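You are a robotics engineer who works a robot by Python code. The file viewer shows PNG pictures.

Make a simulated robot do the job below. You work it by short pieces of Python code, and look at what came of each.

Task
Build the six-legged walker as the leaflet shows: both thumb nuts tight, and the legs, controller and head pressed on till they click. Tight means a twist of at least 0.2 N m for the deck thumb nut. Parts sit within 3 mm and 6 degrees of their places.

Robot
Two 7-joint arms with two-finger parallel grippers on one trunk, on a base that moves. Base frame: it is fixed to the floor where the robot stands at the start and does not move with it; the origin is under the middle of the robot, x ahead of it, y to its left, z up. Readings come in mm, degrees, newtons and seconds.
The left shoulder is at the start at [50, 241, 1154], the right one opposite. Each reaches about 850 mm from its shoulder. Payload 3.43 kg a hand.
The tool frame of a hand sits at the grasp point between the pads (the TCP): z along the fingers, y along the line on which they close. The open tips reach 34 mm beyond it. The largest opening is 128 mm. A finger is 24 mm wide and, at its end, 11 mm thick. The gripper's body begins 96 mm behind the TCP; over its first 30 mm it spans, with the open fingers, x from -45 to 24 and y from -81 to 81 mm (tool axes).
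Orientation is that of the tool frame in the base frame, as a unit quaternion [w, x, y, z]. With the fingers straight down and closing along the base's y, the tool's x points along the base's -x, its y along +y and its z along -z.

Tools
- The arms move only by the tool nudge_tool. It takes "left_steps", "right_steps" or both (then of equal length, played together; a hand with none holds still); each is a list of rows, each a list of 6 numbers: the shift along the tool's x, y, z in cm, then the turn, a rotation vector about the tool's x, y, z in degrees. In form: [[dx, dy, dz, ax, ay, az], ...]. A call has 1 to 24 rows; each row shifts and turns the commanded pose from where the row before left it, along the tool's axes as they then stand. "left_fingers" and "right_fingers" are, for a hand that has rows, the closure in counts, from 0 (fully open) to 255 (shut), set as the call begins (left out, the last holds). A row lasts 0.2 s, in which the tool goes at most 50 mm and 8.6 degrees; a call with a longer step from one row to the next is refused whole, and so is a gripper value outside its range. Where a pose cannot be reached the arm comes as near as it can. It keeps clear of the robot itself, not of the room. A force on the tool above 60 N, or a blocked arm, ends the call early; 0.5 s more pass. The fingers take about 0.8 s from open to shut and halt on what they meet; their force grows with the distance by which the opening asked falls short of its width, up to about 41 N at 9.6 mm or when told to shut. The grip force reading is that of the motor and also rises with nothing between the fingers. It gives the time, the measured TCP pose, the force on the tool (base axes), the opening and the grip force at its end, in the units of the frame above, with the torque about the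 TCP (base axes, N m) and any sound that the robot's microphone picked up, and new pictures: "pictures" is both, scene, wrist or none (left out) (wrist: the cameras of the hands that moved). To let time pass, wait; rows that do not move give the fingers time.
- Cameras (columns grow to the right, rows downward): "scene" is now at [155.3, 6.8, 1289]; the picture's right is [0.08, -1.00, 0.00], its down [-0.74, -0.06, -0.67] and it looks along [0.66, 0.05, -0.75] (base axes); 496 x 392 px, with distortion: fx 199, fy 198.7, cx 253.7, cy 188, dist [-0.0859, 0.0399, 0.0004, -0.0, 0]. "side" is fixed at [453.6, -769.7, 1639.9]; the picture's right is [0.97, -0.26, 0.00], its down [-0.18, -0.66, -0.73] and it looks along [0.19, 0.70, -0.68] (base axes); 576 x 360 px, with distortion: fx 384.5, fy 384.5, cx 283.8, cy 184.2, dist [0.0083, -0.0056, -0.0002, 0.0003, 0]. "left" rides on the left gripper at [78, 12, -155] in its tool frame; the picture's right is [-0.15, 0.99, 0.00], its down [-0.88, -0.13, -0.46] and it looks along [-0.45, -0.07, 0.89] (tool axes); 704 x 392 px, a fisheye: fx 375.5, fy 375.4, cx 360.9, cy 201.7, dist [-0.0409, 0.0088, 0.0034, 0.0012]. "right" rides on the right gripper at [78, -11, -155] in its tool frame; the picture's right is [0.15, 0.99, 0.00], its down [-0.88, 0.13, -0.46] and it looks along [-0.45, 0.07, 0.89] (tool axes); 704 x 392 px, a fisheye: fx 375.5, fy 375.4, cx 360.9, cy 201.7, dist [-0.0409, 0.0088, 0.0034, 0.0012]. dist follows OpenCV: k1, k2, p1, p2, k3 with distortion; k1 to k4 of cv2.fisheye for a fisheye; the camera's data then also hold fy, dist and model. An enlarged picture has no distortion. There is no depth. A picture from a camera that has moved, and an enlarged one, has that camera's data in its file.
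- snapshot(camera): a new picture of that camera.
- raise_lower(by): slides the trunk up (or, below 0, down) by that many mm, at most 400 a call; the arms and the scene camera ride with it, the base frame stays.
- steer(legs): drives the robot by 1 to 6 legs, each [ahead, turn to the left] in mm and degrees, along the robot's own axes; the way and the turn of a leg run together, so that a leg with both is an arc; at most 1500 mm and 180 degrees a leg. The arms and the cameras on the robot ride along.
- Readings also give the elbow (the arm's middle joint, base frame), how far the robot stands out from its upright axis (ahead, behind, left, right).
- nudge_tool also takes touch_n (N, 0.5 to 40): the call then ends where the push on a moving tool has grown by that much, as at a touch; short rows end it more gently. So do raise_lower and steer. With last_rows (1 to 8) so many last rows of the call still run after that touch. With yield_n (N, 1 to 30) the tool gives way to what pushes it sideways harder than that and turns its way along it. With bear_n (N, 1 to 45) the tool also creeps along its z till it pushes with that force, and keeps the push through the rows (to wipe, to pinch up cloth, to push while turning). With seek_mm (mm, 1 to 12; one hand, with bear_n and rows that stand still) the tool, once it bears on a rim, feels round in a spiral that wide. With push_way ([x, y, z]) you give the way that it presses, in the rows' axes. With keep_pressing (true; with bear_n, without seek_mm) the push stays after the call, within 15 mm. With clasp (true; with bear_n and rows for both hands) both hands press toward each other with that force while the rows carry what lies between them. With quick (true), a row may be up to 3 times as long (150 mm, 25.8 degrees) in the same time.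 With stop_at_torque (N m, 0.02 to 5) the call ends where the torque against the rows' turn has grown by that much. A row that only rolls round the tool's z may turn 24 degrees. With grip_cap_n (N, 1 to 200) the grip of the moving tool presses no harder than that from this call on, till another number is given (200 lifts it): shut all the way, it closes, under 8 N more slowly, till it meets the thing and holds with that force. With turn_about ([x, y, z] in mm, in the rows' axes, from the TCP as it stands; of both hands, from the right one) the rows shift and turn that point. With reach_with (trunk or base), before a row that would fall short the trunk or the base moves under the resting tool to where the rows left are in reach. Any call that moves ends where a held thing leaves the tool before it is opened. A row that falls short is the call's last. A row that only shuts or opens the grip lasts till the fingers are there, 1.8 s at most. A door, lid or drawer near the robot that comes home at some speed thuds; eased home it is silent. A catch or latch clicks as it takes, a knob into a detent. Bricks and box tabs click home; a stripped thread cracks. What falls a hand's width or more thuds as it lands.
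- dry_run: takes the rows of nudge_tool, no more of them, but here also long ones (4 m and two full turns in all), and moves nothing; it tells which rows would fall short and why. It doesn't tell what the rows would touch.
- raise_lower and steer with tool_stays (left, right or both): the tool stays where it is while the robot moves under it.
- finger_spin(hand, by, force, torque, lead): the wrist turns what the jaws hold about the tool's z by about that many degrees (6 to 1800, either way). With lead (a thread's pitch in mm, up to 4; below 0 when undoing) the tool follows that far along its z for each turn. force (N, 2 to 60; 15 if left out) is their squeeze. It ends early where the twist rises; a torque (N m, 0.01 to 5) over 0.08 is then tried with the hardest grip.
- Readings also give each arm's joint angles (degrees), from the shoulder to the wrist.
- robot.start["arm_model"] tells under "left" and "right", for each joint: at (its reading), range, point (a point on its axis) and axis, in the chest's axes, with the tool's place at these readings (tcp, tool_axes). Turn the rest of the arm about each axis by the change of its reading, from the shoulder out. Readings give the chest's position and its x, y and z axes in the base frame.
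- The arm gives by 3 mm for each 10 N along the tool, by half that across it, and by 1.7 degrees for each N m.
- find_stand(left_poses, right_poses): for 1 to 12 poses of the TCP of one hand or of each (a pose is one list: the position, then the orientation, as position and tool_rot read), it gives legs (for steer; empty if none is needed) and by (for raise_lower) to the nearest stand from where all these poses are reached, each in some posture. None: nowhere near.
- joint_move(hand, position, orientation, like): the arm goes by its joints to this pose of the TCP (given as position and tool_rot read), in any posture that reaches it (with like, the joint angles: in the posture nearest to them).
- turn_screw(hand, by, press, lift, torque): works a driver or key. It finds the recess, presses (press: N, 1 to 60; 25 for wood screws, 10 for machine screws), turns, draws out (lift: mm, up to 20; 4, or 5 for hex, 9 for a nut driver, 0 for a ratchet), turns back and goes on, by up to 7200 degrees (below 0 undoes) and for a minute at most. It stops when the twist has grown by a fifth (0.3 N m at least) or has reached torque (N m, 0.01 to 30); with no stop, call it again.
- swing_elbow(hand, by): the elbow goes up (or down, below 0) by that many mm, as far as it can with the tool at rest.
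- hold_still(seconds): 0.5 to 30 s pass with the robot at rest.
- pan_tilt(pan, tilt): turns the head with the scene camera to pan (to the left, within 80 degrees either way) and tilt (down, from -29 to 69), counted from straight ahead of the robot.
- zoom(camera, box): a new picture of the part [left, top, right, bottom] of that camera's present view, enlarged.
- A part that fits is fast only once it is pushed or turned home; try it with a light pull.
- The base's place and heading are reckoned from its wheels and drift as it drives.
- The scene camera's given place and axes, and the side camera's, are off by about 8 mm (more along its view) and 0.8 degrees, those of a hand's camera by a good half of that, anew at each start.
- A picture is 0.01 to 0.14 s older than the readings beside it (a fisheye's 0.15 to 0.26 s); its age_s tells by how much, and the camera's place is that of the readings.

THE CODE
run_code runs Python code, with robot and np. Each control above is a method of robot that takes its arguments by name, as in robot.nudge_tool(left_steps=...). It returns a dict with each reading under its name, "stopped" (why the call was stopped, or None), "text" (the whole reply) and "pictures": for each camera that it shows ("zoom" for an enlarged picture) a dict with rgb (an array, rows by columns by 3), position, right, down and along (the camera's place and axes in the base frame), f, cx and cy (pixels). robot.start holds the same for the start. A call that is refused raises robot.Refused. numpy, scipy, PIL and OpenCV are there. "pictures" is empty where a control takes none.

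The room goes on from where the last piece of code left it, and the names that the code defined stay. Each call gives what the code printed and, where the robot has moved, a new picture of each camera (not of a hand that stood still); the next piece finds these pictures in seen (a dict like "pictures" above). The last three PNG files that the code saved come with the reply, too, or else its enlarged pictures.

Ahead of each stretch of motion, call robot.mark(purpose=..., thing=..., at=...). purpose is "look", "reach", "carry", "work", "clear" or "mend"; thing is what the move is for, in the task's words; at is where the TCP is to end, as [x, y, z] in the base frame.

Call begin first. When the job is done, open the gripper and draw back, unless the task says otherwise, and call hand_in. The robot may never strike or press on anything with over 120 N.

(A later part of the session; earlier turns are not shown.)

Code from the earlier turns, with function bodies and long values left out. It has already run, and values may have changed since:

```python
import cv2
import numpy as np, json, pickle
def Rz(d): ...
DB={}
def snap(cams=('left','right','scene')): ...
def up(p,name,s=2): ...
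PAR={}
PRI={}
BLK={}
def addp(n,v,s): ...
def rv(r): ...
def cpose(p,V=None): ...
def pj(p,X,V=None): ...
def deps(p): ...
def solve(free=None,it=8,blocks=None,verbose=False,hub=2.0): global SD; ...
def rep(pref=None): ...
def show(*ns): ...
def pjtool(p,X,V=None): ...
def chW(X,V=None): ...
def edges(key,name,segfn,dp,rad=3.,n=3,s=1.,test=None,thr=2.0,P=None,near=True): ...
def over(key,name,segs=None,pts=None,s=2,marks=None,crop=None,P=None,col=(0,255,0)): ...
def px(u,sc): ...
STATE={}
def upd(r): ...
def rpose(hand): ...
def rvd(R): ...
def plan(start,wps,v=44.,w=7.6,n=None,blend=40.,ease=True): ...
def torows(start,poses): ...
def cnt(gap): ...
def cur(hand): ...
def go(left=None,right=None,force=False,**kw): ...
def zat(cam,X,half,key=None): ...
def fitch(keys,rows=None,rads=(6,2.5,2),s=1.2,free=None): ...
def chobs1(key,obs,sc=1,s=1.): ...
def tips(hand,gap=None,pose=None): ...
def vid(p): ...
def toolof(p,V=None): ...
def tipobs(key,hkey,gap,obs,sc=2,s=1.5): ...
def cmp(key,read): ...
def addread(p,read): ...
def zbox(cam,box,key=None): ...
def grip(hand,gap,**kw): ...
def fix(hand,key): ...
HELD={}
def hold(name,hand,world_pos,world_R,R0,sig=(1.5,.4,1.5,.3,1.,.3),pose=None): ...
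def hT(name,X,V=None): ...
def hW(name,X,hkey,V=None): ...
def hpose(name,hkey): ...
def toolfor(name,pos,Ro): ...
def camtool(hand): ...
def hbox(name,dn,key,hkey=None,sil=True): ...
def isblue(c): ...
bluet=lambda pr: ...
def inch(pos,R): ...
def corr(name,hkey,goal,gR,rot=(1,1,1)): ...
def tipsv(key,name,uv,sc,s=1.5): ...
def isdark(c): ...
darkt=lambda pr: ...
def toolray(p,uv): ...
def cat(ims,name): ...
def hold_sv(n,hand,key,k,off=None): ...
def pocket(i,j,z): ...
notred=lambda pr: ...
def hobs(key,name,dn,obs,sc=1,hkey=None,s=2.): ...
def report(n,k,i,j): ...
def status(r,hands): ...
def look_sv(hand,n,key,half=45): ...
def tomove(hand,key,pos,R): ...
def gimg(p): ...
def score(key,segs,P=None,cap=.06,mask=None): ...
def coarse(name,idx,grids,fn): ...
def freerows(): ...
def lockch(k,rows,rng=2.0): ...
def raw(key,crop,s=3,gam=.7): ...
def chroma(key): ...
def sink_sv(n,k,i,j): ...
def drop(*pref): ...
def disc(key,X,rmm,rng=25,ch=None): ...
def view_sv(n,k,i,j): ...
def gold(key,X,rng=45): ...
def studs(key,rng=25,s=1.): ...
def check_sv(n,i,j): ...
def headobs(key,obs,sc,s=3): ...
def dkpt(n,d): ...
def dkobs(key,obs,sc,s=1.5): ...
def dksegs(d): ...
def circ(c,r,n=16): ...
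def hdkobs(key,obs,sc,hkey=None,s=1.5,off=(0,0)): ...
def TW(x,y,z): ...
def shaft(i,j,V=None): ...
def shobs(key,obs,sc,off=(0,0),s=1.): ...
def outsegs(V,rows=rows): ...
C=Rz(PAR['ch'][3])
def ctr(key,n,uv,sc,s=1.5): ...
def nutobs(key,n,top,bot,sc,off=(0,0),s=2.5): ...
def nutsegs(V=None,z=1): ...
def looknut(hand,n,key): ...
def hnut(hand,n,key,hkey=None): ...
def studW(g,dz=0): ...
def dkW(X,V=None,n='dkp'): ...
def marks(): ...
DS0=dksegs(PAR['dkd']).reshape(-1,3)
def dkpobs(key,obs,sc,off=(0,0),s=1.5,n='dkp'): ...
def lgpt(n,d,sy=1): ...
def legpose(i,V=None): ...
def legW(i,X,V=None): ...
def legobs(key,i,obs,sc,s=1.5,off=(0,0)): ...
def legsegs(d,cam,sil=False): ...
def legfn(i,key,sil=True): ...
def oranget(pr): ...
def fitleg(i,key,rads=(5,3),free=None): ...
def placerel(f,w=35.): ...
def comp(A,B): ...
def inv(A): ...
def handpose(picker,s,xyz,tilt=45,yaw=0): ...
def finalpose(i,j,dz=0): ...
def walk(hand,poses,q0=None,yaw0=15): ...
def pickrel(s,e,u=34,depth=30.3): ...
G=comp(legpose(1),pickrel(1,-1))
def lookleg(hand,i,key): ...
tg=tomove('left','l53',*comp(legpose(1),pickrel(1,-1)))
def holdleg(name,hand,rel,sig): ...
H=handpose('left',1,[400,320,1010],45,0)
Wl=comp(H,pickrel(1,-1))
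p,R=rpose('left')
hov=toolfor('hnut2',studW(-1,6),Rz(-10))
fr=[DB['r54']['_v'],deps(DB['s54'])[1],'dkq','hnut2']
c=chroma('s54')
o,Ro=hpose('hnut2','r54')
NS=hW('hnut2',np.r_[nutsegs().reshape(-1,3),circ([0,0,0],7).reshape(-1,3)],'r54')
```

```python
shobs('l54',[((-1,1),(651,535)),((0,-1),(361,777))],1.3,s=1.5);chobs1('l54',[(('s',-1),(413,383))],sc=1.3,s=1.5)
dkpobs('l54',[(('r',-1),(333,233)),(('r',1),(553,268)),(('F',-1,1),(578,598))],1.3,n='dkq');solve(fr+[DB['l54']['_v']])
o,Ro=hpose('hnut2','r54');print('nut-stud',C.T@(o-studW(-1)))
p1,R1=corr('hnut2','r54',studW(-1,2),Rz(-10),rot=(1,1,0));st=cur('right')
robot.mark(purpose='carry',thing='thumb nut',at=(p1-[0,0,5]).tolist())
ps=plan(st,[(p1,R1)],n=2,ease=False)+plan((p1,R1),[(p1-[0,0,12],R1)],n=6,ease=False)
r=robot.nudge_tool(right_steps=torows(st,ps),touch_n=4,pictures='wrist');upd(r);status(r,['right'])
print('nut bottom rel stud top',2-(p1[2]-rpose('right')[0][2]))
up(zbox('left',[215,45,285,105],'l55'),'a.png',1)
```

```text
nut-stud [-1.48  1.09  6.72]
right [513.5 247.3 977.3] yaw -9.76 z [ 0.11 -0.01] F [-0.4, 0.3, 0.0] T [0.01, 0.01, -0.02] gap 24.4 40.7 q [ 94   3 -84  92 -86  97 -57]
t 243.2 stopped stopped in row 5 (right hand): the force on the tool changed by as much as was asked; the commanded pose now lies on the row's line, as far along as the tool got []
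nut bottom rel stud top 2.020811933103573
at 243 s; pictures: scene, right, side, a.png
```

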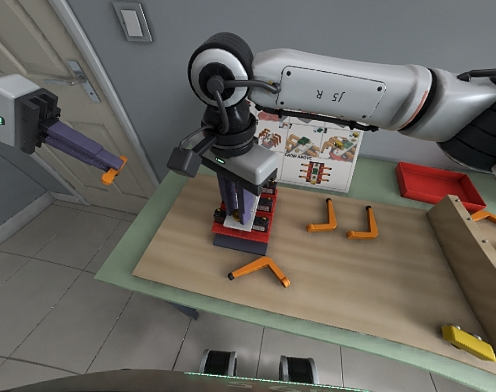

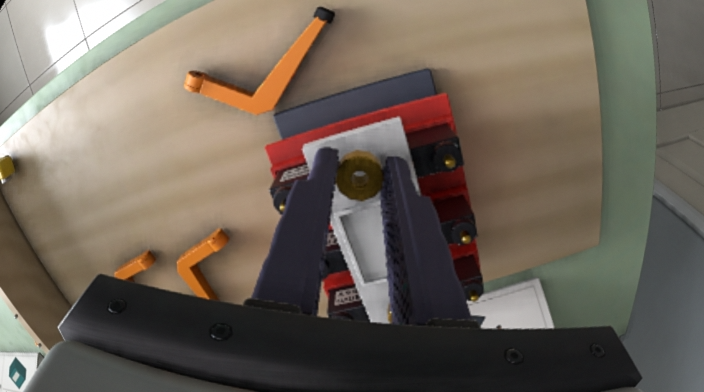

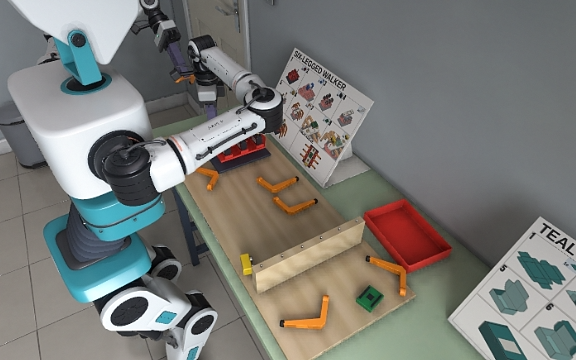

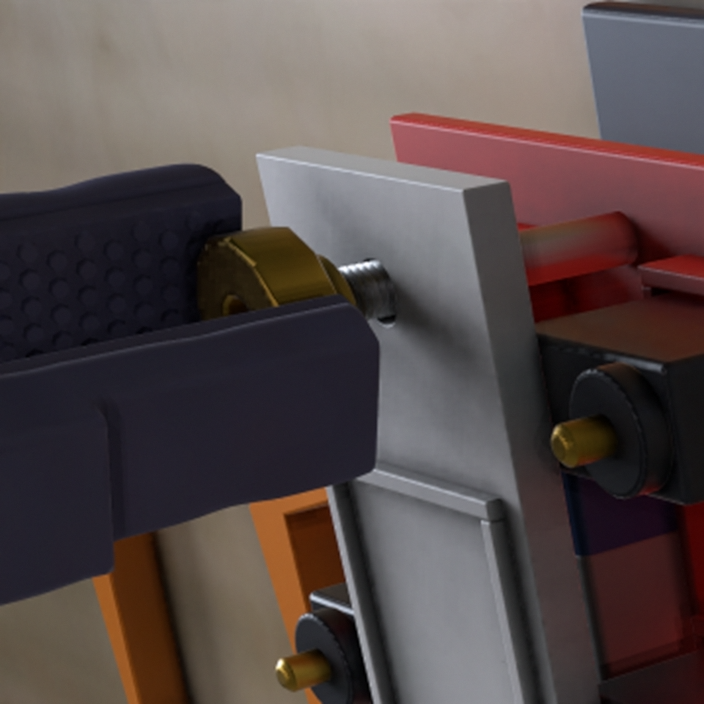

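```python
snap(('scene',));zbox('right',[230,30,520,325],'r55');zat('scene',studW(-1,5),45,'s55');solve([DB['r55']['_v']])
def dkedges(key,n='dkq',rad=3,s=1.2):
    def f(V):
        d=V['dkd'];return dkW(np.r_[dksegs(d)].reshape(-1,3),V,n).reshape(-1,2,3)
    grey=lambda c:(c.min(-1)>90)&(c.max(-1)-c.min(-1)<30)
    return edges(key,n+'e',f,['ch',n,'dkd'],rad=rad,n=6,s=s,test=lambda pr:(grey(pr[:,:5]).mean()>.95)or(grey(pr[:,-5:]).mean()>.95),thr=3)
def track(k0,k1,pts,half=14,rng=22):
    "follow world points' patches from picture k0 into k1"
    a,b=DB[k0],DB[k1];out=[]
    for X,uv in pts:
        X=np.array(X);u0=np.array(uv,float);u1=pj(b,X)[0]+(u0-pj(a,X)[0]);sc=(b['f']/((X-cpose(b)[0])@cpose(b)[1][:,2]))/(a['f']/((X-cpose(a)[0])@cpose(a)[1][:,2]))
        M=np.array([[1/sc,0,u0[0]-half/sc],[0,1/sc,u0[1]-half/sc]]);T_=cv2.warpAffine(a['rgb'],M,(2*half+1,2*half+1),flags=cv2.INTER_LINEAR|cv2.WARP_INVERSE_MAP)
        S=cv2.getRectSubPix(b['rgb'],(2*(half+rng)+1,)*2,tuple(float(x) for x in u1));m=cv2.matchTemplate(S,T_,cv2.TM_CCOEFF_NORMED);m2=cv2.resize(m,None,fx=5,fy=5,interpolation=cv2.INTER_CUBIC);_,mx,_,l=cv2.minMaxLoc(m2)
        out.append((u1+(np.array(l)+.5)/5-.5-rng,mx))
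    return out
d=PAR['dkd'];sh=[((-1,1),(648,440)),((0,1),(694,646)),((1,1),(725,814))];dq=[(('r',-1),(250,402)),(('r',1),(512,324)),(('F',-1,-1),(334,574)),(('F',1,-1),(409,769))]
t1=track('r54','r55',[(shaft(*n),px(u,1.3)) for n,u in sh]);t2=track('r54','r55',[(dkW(dkpt(n,d),n='dkq')[0],px(u,1.3)) for n,u in dq]);print(t1,t2)
shobs('r55',[(n,t[0]) for (n,u),t in zip(sh,t1) if t[1]>.8],1,s=1.2);dkpobs('r55',[(n,t[0]) for (n,u),t in zip(dq,t2) if t[1]>.8],1,s=1.2,n='dkq')
solve([DB['r55']['_v']]);rep(['shpt_r55','dkqpt_r55']);o,Ro=hpose('hnut2','r55');print('nut-stud',C.T@(o-studW(-1)));cmp('r55',rpose('right'))
NS=hW('hnut2',np.r_[nutsegs().reshape(-1,3),circ([0,0,0],7).reshape(-1,3)],'r55')
cat([over('l55',None,NS,s=1,pts=marks()),over('s55',None,NS,s=1.6,pts=marks())],'a.png')
```

```text
[(array([506.69, 336.55]), 0.9584342241287231), (array([542.41, 499.87]), 0.997248113155365), (array([566.22, 632.1 ]), 0.9324109554290771)] [(array([190.45, 306.67]), 0.9988290071487427), (array([398.96, 244.38]), 1.0007131099700928), (array([256.94, 442.54]), 0.9900362491607666), (array([316.49, 596.83]), 0.9868839383125305)]
shpt_r55 6 rms 0.64 max 1.1 | dkqpt_r55 8 rms 0.53 max 0.9 | 
nut-stud [ 1.2  -0.26  0.99]
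r55 [512.51 246.96 976.5 ] true-read [-0.99 -0.34 -0.8 ] [-0.04  0.01  0.02]  true-cam [-1.32 -0.63 -0.95] [-0.    0.17  0.01]
at 243 s; pictures: a.png
```

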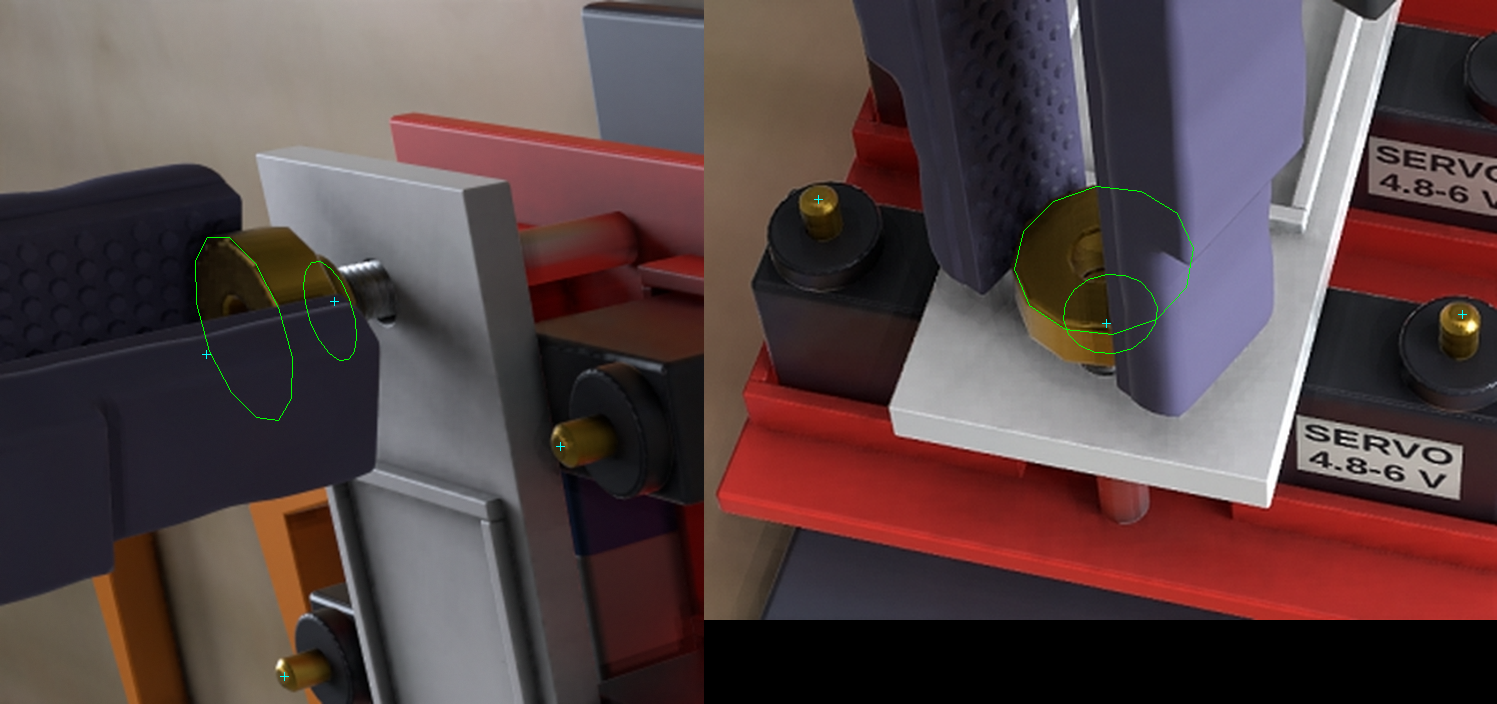

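```python
p1,R1=corr('hnut2','r55',studW(-1,1),Rz(-10),rot=(0,0,0));st=cur('right')
robot.mark(purpose='carry',thing='thumb nut',at=(p1-[0,0,4]).tolist())
ps=[(p1,R1)]+plan((p1,R1),[(p1-[0,0,9],R1)],n=6,ease=False)
r=robot.nudge_tool(right_steps=torows(st,ps),touch_n=5,pictures='wrist');upd(r);status(r,['right'])
print('nut bottom rel stud top',1-(p1[2]-rpose('right')[0][2]))
zbox('left',[215,45,285,105],'l56');cat([raw('l55',(150,150,450,400),2),raw('l56',(150,150,450,400),2)],'a.png')
```

```text
right [511.2 246.7 973.5] yaw -9.76 z [ 0.11 -0.01] F [-1.0, 0.7, -0.2] T [-0.03, 0.06, 0.0] gap 24.4 41.0 q [ 94   3 -84  92 -86  96 -57]
t 244.6 stopped stopped in row 4 (right hand): the force on the tool changed by as much as was asked; the commanded pose now lies on the row's line, as far along as the tool got []
nut bottom rel stud top -2.813258091627972
at 245 s; pictures: scene, right, side, a.png
```

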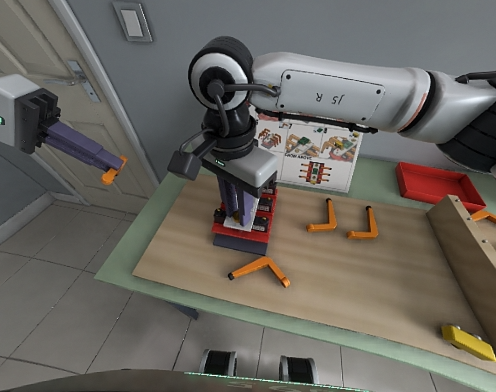

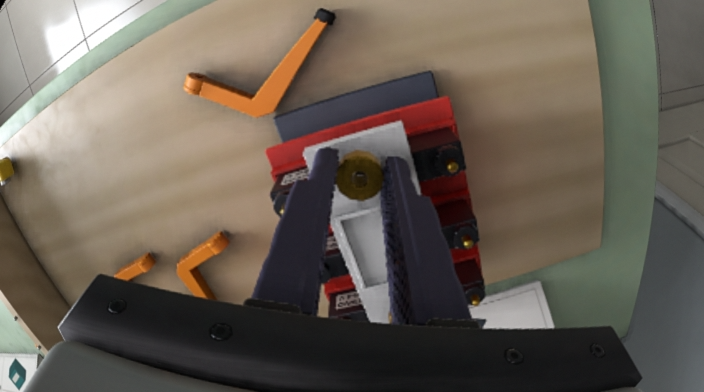

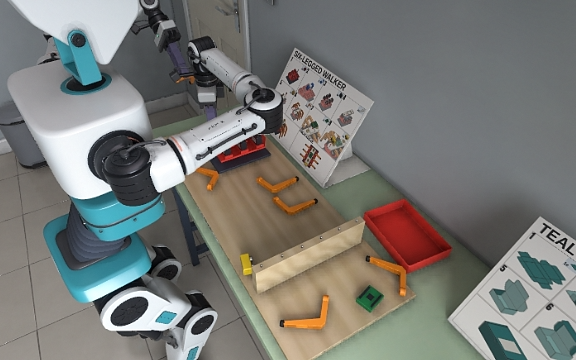

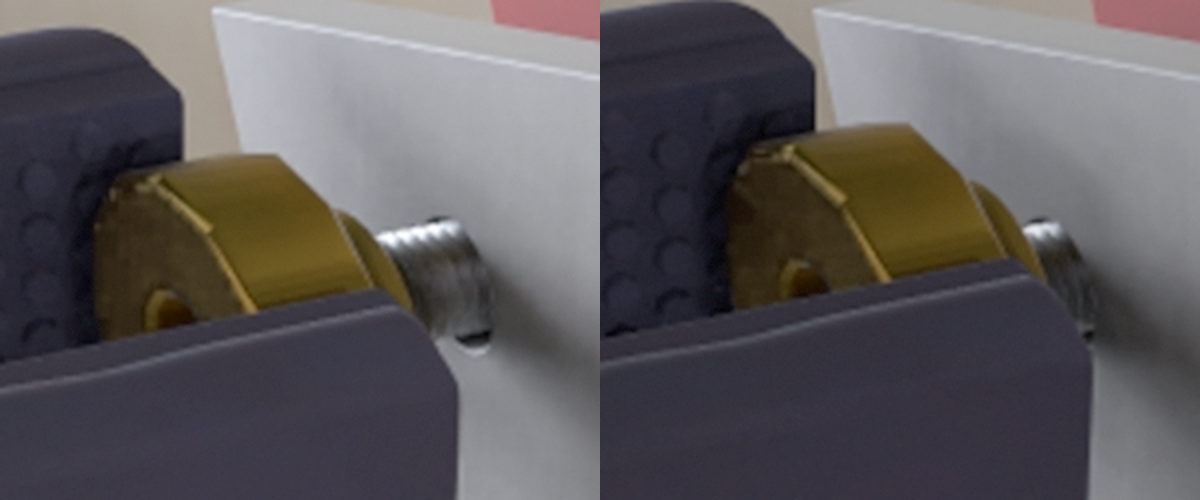

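```python
robot.mark(purpose='work',thing='thumb nut',at=(rpose('right')[0]-[0,0,6]).tolist())
r=robot.finger_spin(hand='right',by=1800,force=15,torque=0.3,lead=1.25);upd(r);status(r,['right'])
snap(('left','scene','right'));up(zbox('left',[215,45,285,105],'l57'),'a.png',.8)
```

```text
right [512.4 246.5 970.6] yaw 139.04 z [0.35 0.6 ] F [0.1, 0.4, -0.5] T [0.01, 0.0, -0.04] gap 38.9 0.1 q [ 99   4 -90  93 -82  90 154]
t 305.6 stopped None ['fingers rolled: 1110.0', 'strokes: 7']
at 306 s; pictures: scene, right, side, a.png
```

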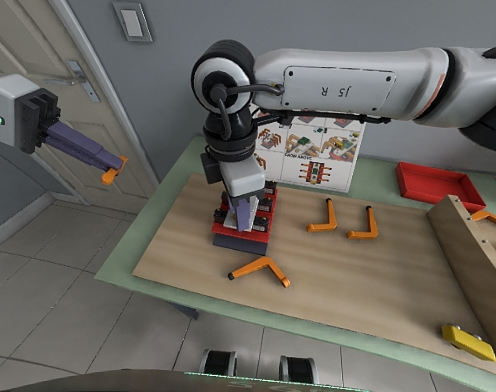

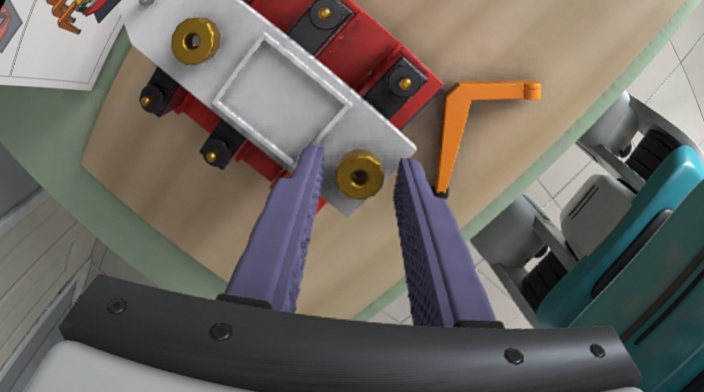

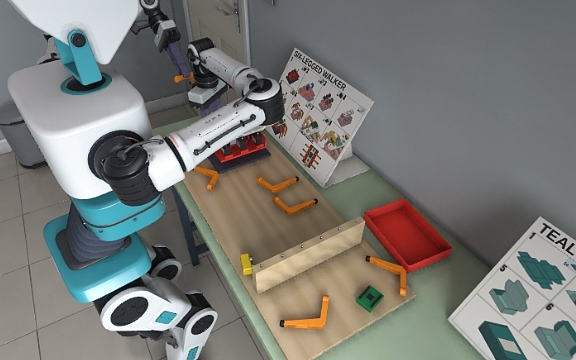

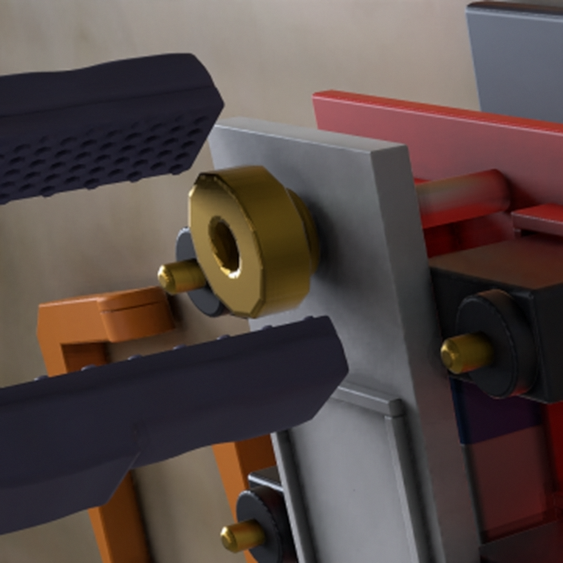

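```python
zbox('right',[130,0,440,225],'r57')
r=robot.finger_spin(hand='right',by=1100,force=15,torque=0.3,lead=1.25);upd(r);status(r,['right'])
snap(('left','scene','right'));up(zbox('left',[215,45,285,105],'l58'),'a.png',.8)
```

```text
right [512.1 247.3 969.4] yaw -86.92 z [-0.01  0.49] F [0.5, -0.3, -1.0] T [0.02, 0.01, -0.01] gap 39.0 0.0 q [ 95   4 -86  93 -85  94  20]
t 353.0 stopped the twist at the wrist rose to the torque asked for ['fingers rolled: 399.0', 'strokes: 5', 'stopped: the twist at the wrist rose to the torque asked for']
at 353 s; pictures: scene, right, side, a.png
```

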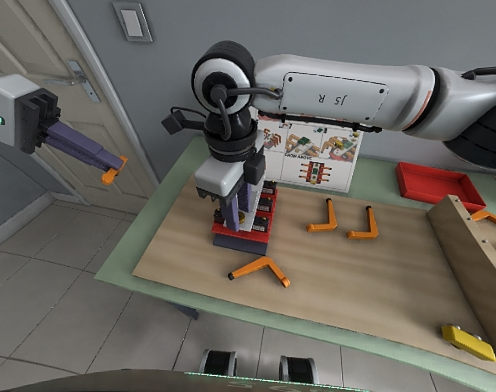

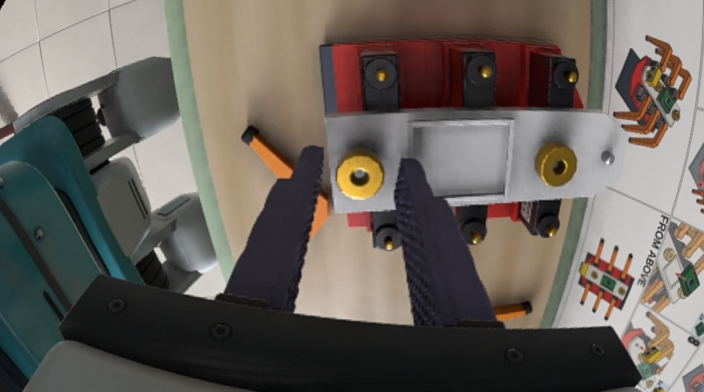

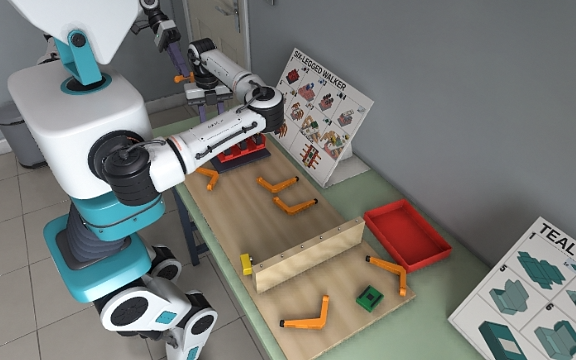

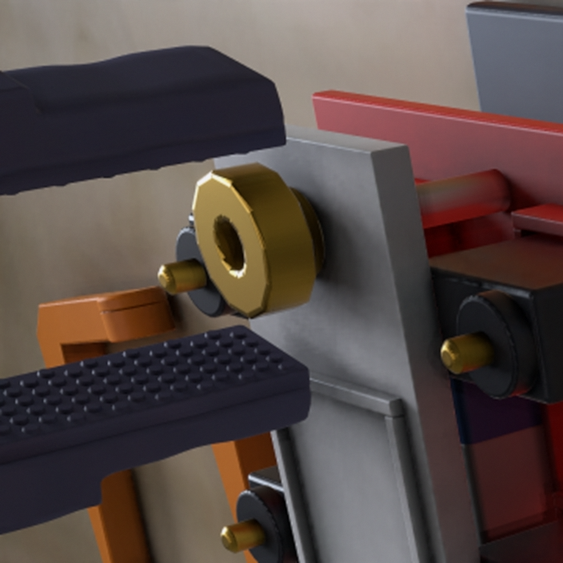

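```python
zbox('right',[315,35,630,260],'r58');zbox('left',[215,45,330,200],'l58w');zat('scene',chW([0,0,25])[0],95,'s58');solve([DB['r58']['_v'],DB['r57']['_v']])
over('r58','a.png',dkW(DS0,n='dkq'),s=2,pts=marks(),crop=(0,150,1408,1250))
cat([over('r57',None,dkW(DS0,n='dkq'),s=1.4,pts=marks(),crop=(0,80,985,800)),over('l58w',None,dkW(DS0,n='dkq'),s=1.2,pts=marks(),crop=(120,0,720,845))],'b.png')
```

```text
at 353 s; pictures: a.png, b.png
```

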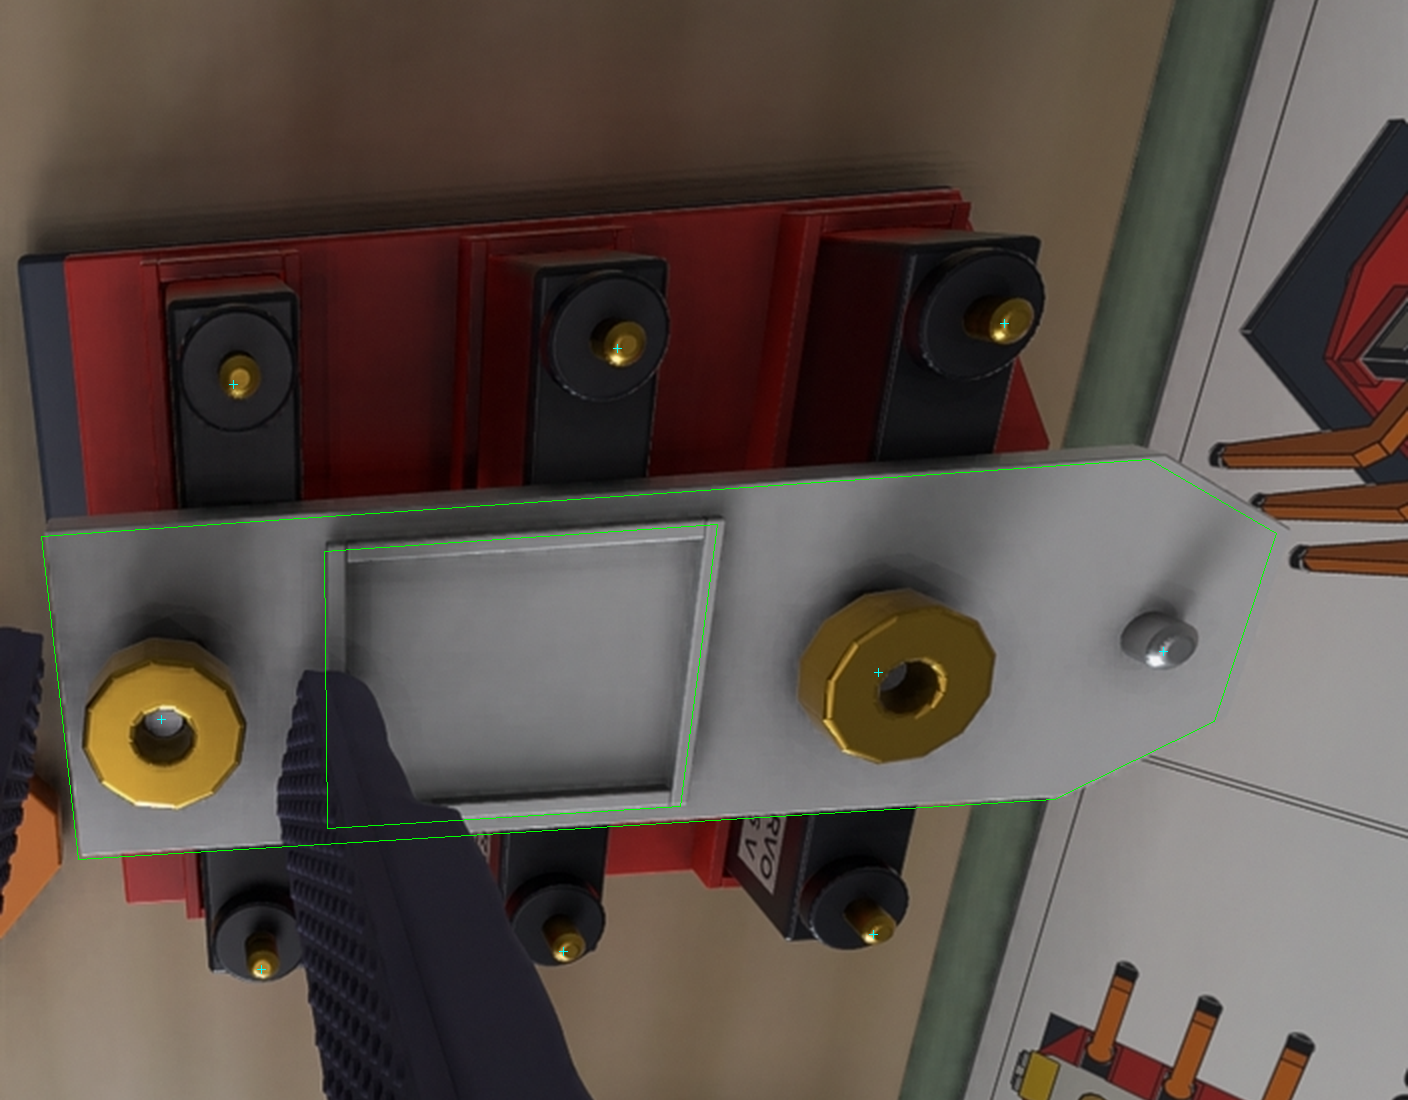

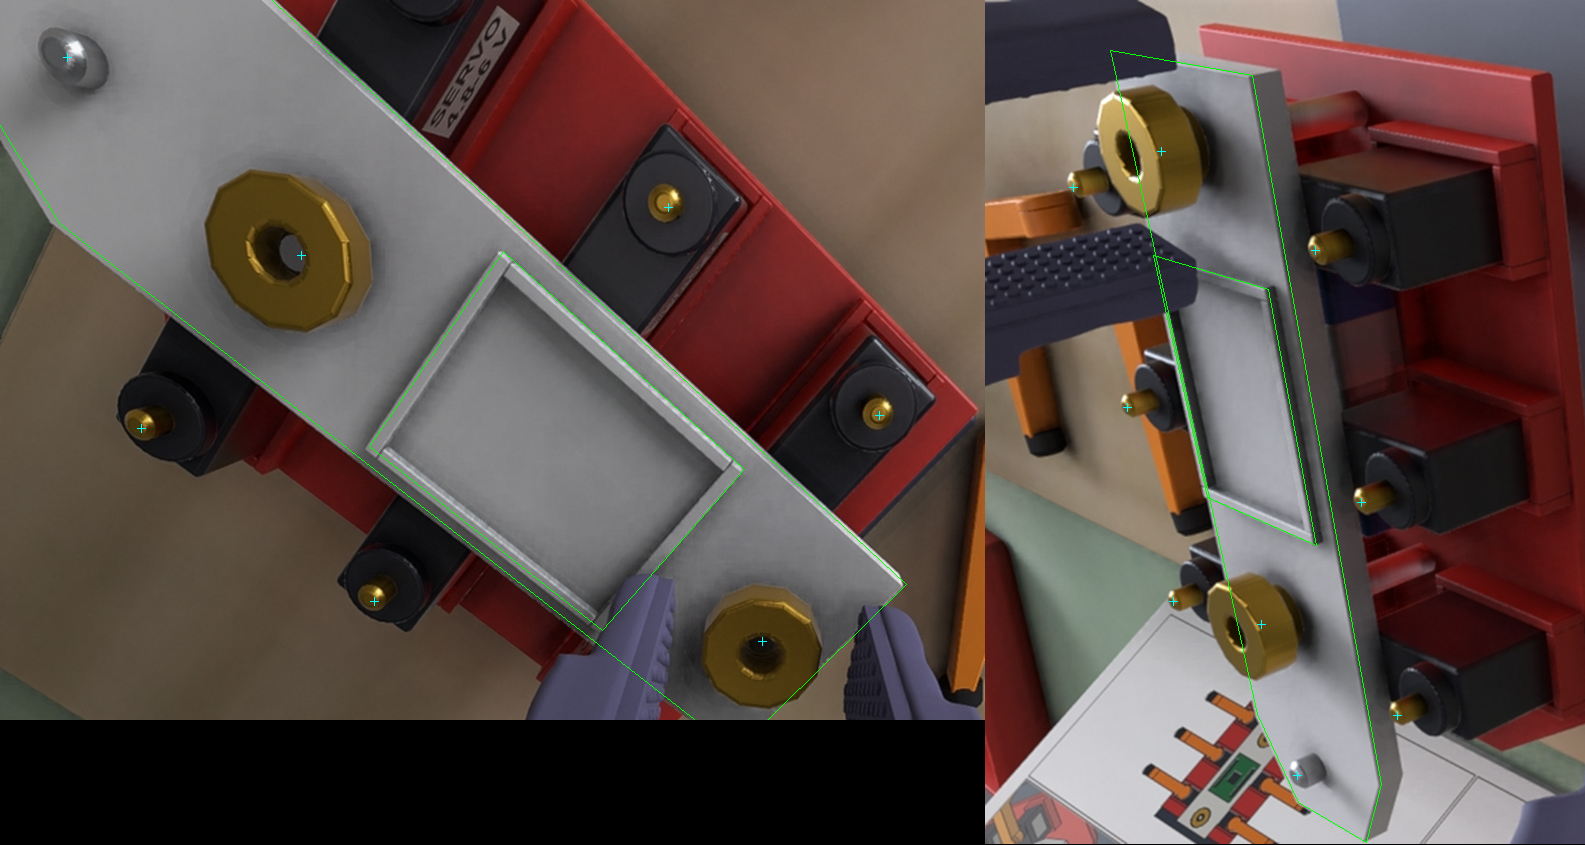

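```python
shobs('r58',[((-1,1),(240,379)),((0,1),(628,345)),((1,1),(1017,321)),((-1,-1),(263,969)),((0,-1),(571,950)),((1,-1),(881,933))],2,(0,150),s=.8)
dkpobs('r58',[(('r',1),(46,531)),(('r',-1),(81,857)),(('F',-1,1),(328,544)),(('F',1,1),(724,519)),(('F',1,-1),(685,803)),(('c',1),(1160,454)),(('n',1),(1288,528)),(('p',),(1176,645))],2,(0,150),s=.8,n='dkq')
shobs('r57',[((1,1),(137,424)),((0,1),(371,597)),((0,-1),(665,202)),((-1,-1),(878,414))],1.4,(0,80),s=1)
dkpobs('r57',[(('F',1,-1),(500,250)),(('F',1,1),(366,448)),(('F',-1,-1),(743,469)),(('r',-1),(904,583)),(('p',),(59,50))],1.4,(0,80),s=1,n='dkq')
shobs('l58w',[((-1,1),(1314,249)),((0,1),(1361,501)),((1,1),(1396,713)),((-1,-1),(1072,185)),((0,-1),(1126,405)),((1,-1),(1173,600))],1.2,(-985+120,0),s=1.3)
dkpobs('l58w',[(('p',),(1296,774)),(('F',1,1),(1314,545)),(('F',-1,1),(1270,291))],1.2,(-985+120,0),s=1.3,n='dkq')
addp('nutF',[45,0,0],[1,1,30]);addp('nutR',[-68.6,0,0],[1,1,30])
def nutW(n,X,V=None):
    V=V or PAR;c=V[n];return chW(np.atleast_2d(X)@Rz(c[2]).T+[c[0],c[1],V['dkq'][3]+6],V)
solve()
def landsegs(V=None):
    V=V or PAR;return np.r_[dkW(dksegs(V['dkd']).reshape(-1,3),V,'dkq'),nutW('nutF',nutsegs(V).reshape(-1,3),V),nutW('nutR',nutsegs(V).reshape(-1,3),V)].reshape(-1,2,3)
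for n in('nutF','nutR'):
    c=chroma('r58');print(coarse(n,[0,1,2],[np.arange(-.75,.8,.25)]*2+[np.arange(-15,15,1.5)],lambda:score('r58',nutW(n,nutsegs().reshape(-1,3)),cap=.1)+score(c,nutW(n,nutsegs().reshape(-1,3)),cap=.1)));PRI[n]=(PAR[n].copy(),np.array([.5,.5,3]))
LD=['ch','dkq','dkd','nutF','nutR','nutd']
def lockdeck(key,rng=3.,free=None,segs=None):
    v=deps(DB[key])[1];segs=segs or landsegs;solve([v]);S=segs(PAR);g=np.arange(-rng,rng+.01,.25);c=chroma(key)
    b=coarse(v,[0,1],[g,g],lambda:score(key,S,cap=.12))
    for rad in(3,2): edges(key,'land',segs,LD,rad=rad,n=5,s=1.3,thr=4);solve(free or [v])
    return b
for kk in('r58','r57'): edges(kk,'land',landsegs,LD,rad=2.5,n=5,s=1.3,thr=4)
solve();rep(['land','shpt_r5','dkqpt_r5','shpt_l58']);show('dkq','nutF','nutR','shz',*['sh%d%d'%(i,j) for i in(-1,0,1) for j in(-1,1)])
H=handpose('left',1,[410,10,1060],45,-10);A=comp(H,pickrel(1,-1));Bp=comp(H,placerel(-1));p,R=rpose('right')
Bpre=(Bp[0]-60*Bp[1][:,2],Bp[1])
WR=[(p+[0,0,35],R),(Bp[0]-140*Bp[1][:,2],Bp[1]),Bpre];WL=[A]
go(WL,WR,dry=True);print(A[0],Bp[0])
print(robot.dry_run(left_steps=torows(cur('left'),[A,A,A,A]),right_steps=torows(cur('right'),WR+[Bp]))['text'])
```

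```text
(np.float64(1.7004287635889583), (np.float64(0.25), np.float64(-0.75), np.float64(7.5)))
(np.float64(1.7554933645831317), (np.float64(-0.75), np.float64(-0.75), np.float64(-10.5)))
shpt_r54 6 rms 0.35 max 0.5 | dkqpt_r54 8 rms 0.56 max 0.9 | shpt_r55 6 rms 0.61 max 1.0 | dkqpt_r55 8 rms 0.52 max 0.8 | shpt_r58 12 rms 0.69 max 1.3 | dkqpt_r58 16 rms 0.75 max 1.9 | shpt_r57 8 rms 0.67 max 1.4 | dkqpt_r57 10 rms 0.59 max 1.4 | shpt_l58w 12 rms 0.44 max 1.0 | land_r58 88 rms 0.51 max 1.7 | land_r57 83 rms 0.94 max 2.4 | 
dkq [-11.75   0.08   0.01  28.36] +- [0.13 0.12 0.06 0.24]
nutF [45.27 -0.76  7.33] +- [0.16 0.15 1.68]
nutR [-69.28  -0.56 -11.57] +- [0.15 0.16 2.01]
shz [40.04] +- [0.23]
sh-1-1 [ 0.47 -0.02  0.18] +- [0.17 0.17 0.19]
sh-11 [ 0.14 -0.59  0.2 ] +- [0.15 0.16 0.19]
sh0-1 [ 0.09 -0.13 -0.08] +- [0.16 0.18 0.19]
sh01 [ 0.29  0.23 -0.05] +- [0.17 0.15 0.2 ]
sh1-1 [ 0.02 -0.51 -0.11] +- [0.24 0.21 0.2 ]
sh11 [-0.26 -0.35 -0.13] +- [0.2  0.16 0.2 ]
19 rows every row is in reach
left sim [ 85.74  36.77 -66.21  95.55 117.66 -76.71  50.13] 0.000429836445830608
right sim [  94.18   51.56  -66.89  117.78  -66.65   67.49 -100.42] 0.004337951695476072
[ 585.93  237.53 1085.74] [ 562.9   188.77 1084.75]
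every row is in reach
at 353 s; pictures: scene, side
```

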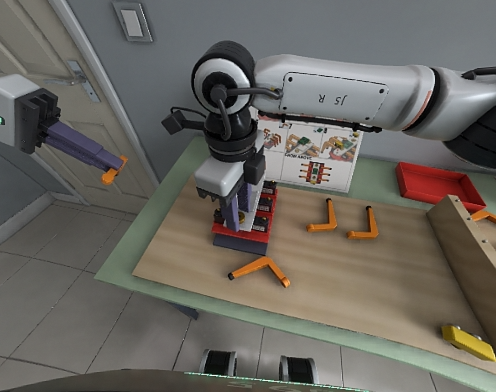

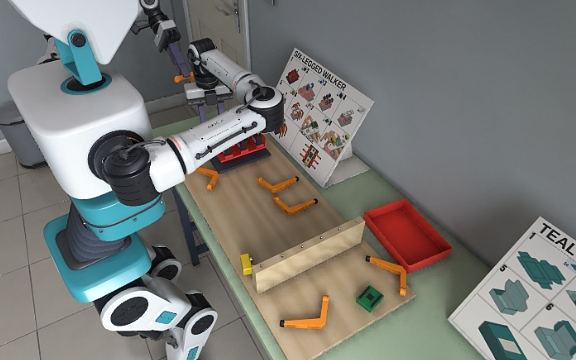

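```python
from scipy.spatial import cKDTree
def boxpts(lo,hi,st=8):
    g=[np.linspace(a,b,max(2,int(np.ceil((b-a)/st))+1)) for a,b in zip(lo,hi)];P=np.array(np.meshgrid(*g)).reshape(3,-1).T
    return P[((np.isclose(P,lo))|(np.isclose(P,hi))).any(1)]
def handpts(hand,gap):
    g=gap/2;cy=12 if hand=='left' else -11
    return np.r_[boxpts([-12,g,-11],[12,g+11,34],5),boxpts([-12,-g-11,-11],[12,-g,34],5),boxpts([-12,g,-96],[12,g+16,-11]),boxpts([-12,-g-16,-96],[12,-g,-11]),boxpts([-45,-81,-150],[30,81,-96],12),boxpts([-48,-48,-285],[48,48,-150],16),boxpts([60,cy-28,-205],[118,cy+28,-140],14)]
LEGP=np.r_[boxpts([-10,-10,0],[10,10,12],5),boxpts([10,-7,0],[69,7,12],5),[[u,y,w] for w in np.arange(-85,1,5) for u in(51-.29*w,70-.14*w) for y in(-8,8)]]
def worldpts():
    P=[chW(boxpts([-82,-66,-61],[110,66,0],10)),chW(boxpts([-66,-61,0],[66,61,40],10)),chW(boxpts([-86,-29,0],[108,29,49],8)),boxpts([438,-403,831],[747,-381,922],10)@Rz(15).T]
    for (i,j) in PLACED: o,R=finalpose(i,j);P.append(LEGP@R.T+o)
    return np.concatenate(P)
PLACED=[]
def clear(left=None,right=None,lg=None,rg=None,leg=None,v=44.,w=7.6,blend=40.,n=None,ease=True):
    W={k:x for k,x in(('left',left),('right',right)) if x is not None};st={k:cur(k) for k in('left','right')}
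    N=n or max(len(plan(st[k],W[k],v,w,None,blend,ease)) for k in W);PS={k:(plan(st[k],W[k],v,w,N,blend,ease) if k in W else [st[k]]*N) for k in st}
    HP={k:handpts(k,max(g or 0,STATE[k+'_finger_gap'])) for k,g in(('left',lg),('right',rg))}
    if leg: HP[HELD[leg][0]]=np.r_[HP[HELD[leg][0]],hT(leg,LEGP)]
    Tw=cKDTree(worldpts());out=[]
    for t in range(N):
        X={k:HP[k]@PS[k][t][1].T+PS[k][t][0] for k in PS}
        out.append([cKDTree(X['left']).query(X['right'])[0].min(),Tw.query(X['left'])[0].min(),Tw.query(X['right'])[0].min(),min(X['left'][:,2].min(),X['right'][:,2].min())-831])
    out=np.round(np.array(out)).astype(int).T
    for nme,o in zip(('hands','L-world','R-world','board'),out): print(nme,o.tolist())
    return out
Bpre=(Bp[0]-45*Bp[1][:,2],Bp[1]);WR=[(p+[0,0,40],R),(Bp[0]-85*Bp[1][:,2],Bp[1]),Bpre]
o_=clear(WL,WR,leg='pleg1',v=34)
```

```text
hands [151, 148, 142, 143, 141, 143, 150, 136, 124, 112, 102, 93, 88, 84, 83, 82, 66, 34, 23]
L-world [197, 186, 171, 157, 144, 133, 122, 113, 106, 95, 84, 73, 63, 55, 54, 50, 50, 53, 53]
R-world [3, 26, 40, 48, 56, 65, 75, 85, 95, 106, 117, 127, 138, 149, 160, 171, 170, 151, 144]
board [113, 117, 120, 122, 125, 128, 131, 134, 137, 140, 143, 146, 149, 152, 155, 157, 160, 163, 163]
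at 353 s; pictures: none, as the robot has not moved
```

```python
robot.mark(purpose='reach',thing='leg',at=Bp[0].tolist())
r=go(WL,WR,v=34)
def hleg(name,key,hkey=None,sil=True):
    c=PAR[name];Ro=rv(c[3:])@HELD[name][1]
    if hkey is None: loc=Ro.T@(camtool(HELD[name][0])-c[:3])
    else: t,R=hpose(name,hkey);loc=R.T@(cpose(DB[key])[0]-t)
    E=legsegs(PAR['lgd'],loc,sil)
    def local(V):
        d=V['lgd'];S=[lgpt(n,d,e[2]) for e in E for n in e[:2]]
        rh=np.hypot(d[0],d[9]);th=np.radians(np.arange(50,311,20))
        # hub rims that show
        for z,up_ in((d[1],1),(0,-1)):
            facing=(loc[2]-z)*up_>0
            for a,b in zip(th[:-1],th[1:]):
                m=(a+b)/2;nn=np.array([np.cos(m),np.sin(m),0]);wall=(loc-nn*rh)@nn>0
                if (facing!=wall) or (facing and not sil): S+=[[rh*np.cos(a),rh*np.sin(a),z],[rh*np.cos(b),rh*np.sin(b),z]]
        return np.array(S)
    n0=len(local(PAR));sel={}
    L0=local(PAR)
    def f(V):
        L=local(V)
        if len(L)!=n0: L=L0
        return (hT(name,L,V) if hkey is None else hW(name,L,hkey,V)).reshape(-1,2,3)
    return f
def meet(name,n):
    A=HELD[name][0];B='right' if A=='left' else 'left';ka,kb,ks='%s%da'%(A[0],n),'%s%db'%(B[0],n),'s%dm'%n;snap(('scene',))
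    t,R=rpose(A);W=lambda X:hT(name,X)[0]@R.T+t
    zat(A,W([36,0,-22]),62,ka);zat(B,W([30,0,-5]),55,kb);zat('scene',W([30,0,-20]),70,ks)
    va,vb,vs=DB[ka]['_v'],DB[kb]['_v'],deps(DB[ks])[1];solve([va,vb]);ca,cb,cs=chroma(ka),chroma(kb),chroma(ks);g=np.arange(-2,2.1,.5)
    f=hleg(name,ka);coarse(name,[0,2],[g,g],lambda:score(ca,f(PAR),pjtool,cap=.1))
    for rad in(5,3): edges(ca,name,hleg(name,ka),[name,'lgd'],rad=rad,n=4,s=1.5,P=pjtool,thr=3,test=orange2(ka));solve([name])
    S=hleg(name,kb,ka)(PAR);g=np.arange(-4,4.1,.4);print(coarse(vb,[0,1],[g,g],lambda:score(cb,S,cap=.1)))
    dp=[name,'lgd','mt_'+A]+deps(DB[ka])
    for rad in(5,3,2.5):
        edges(cb,name,hleg(name,kb,ka),dp,rad=rad,n=4,s=1.5,thr=3,test=orange2(kb))
        if rad<5: edges(cs,name,hleg(name,ks,ka),dp,rad=rad*1.3,n=4,s=1.2,thr=3,test=orange2(ks))
        solve([name,va,vb,vs])
    rep([name,'read_'+va,'read_'+vb]);show(name);o,Ro=hpose(name,ka);t,R=toolof(DB[kb]);print('taker in leg',Ro.T@(t-o),'axis',Ro.T@R[:,2],'x',Ro.T@R[:,0])
    cat([over(ka,None,hleg(name,ka,ka)(PAR),s=.75),over(kb,None,hleg(name,kb,ka)(PAR),s=.75),over(ks,None,hleg(name,ks,ka)(PAR),s=1.2,crop=(50,0,545,466))],'a.png')
    return ka,kb
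def orange2(key):
    # test on the chroma picture: one side strongly orange
    def t(pr):
        o=lambda c:(c[...,0]>128)&(c[...,2]<95)
        return (o(pr[:,:5]).mean()>.85)!=(o(pr[:,-5:]).mean()>.85)
    return t
ka,kb=meet('pleg1',60)
```

```text
left [ 587.   237.8 1085.7] yaw 13.89 z [  9.88 -39.4 ] F [0.5, -0.3, -1.0] T [0.03, 0.03, -0.02] gap 11.9 41.4 q [ 90  38 -73  96 122 -73  48]
right [ 569.   157.7 1116.6] yaw 14.17 z [-9.89 39.22] F [-0.2, -0.3, 0.1] T [0.01, 0.0, 0.04] gap 39.0 0.0 q [ 81  46 -53 118 -75  75 -97]
t 357.3 stopped None []
(np.float64(0.3696353989008329), (np.float64(-2.8000000000000003), np.float64(0.7999999999999989)))
read_v73_left 6 rms 0.46 max 1.1 | read_v74_right 6 rms 0.62 max 0.8 | pleg1_l60aC 18 rms 0.45 max 1.1 | pleg1_r60bC 22 rms 0.70 max 1.5 | pleg1_s60mC 17 rms 1.40 max 2.4 | 
pleg1 [34.32  6.22 28.18 -0.62 -0.38 -0.09] +- [0.37 0.1  0.48 0.35 0.23 0.27]
taker in leg [-2.17 -1.89 80.7 ] axis [-0.   -0.01 -1.  ] x [-1.    0.01  0.  ]
at 357 s; pictures: scene, right, left, side, a.png
```

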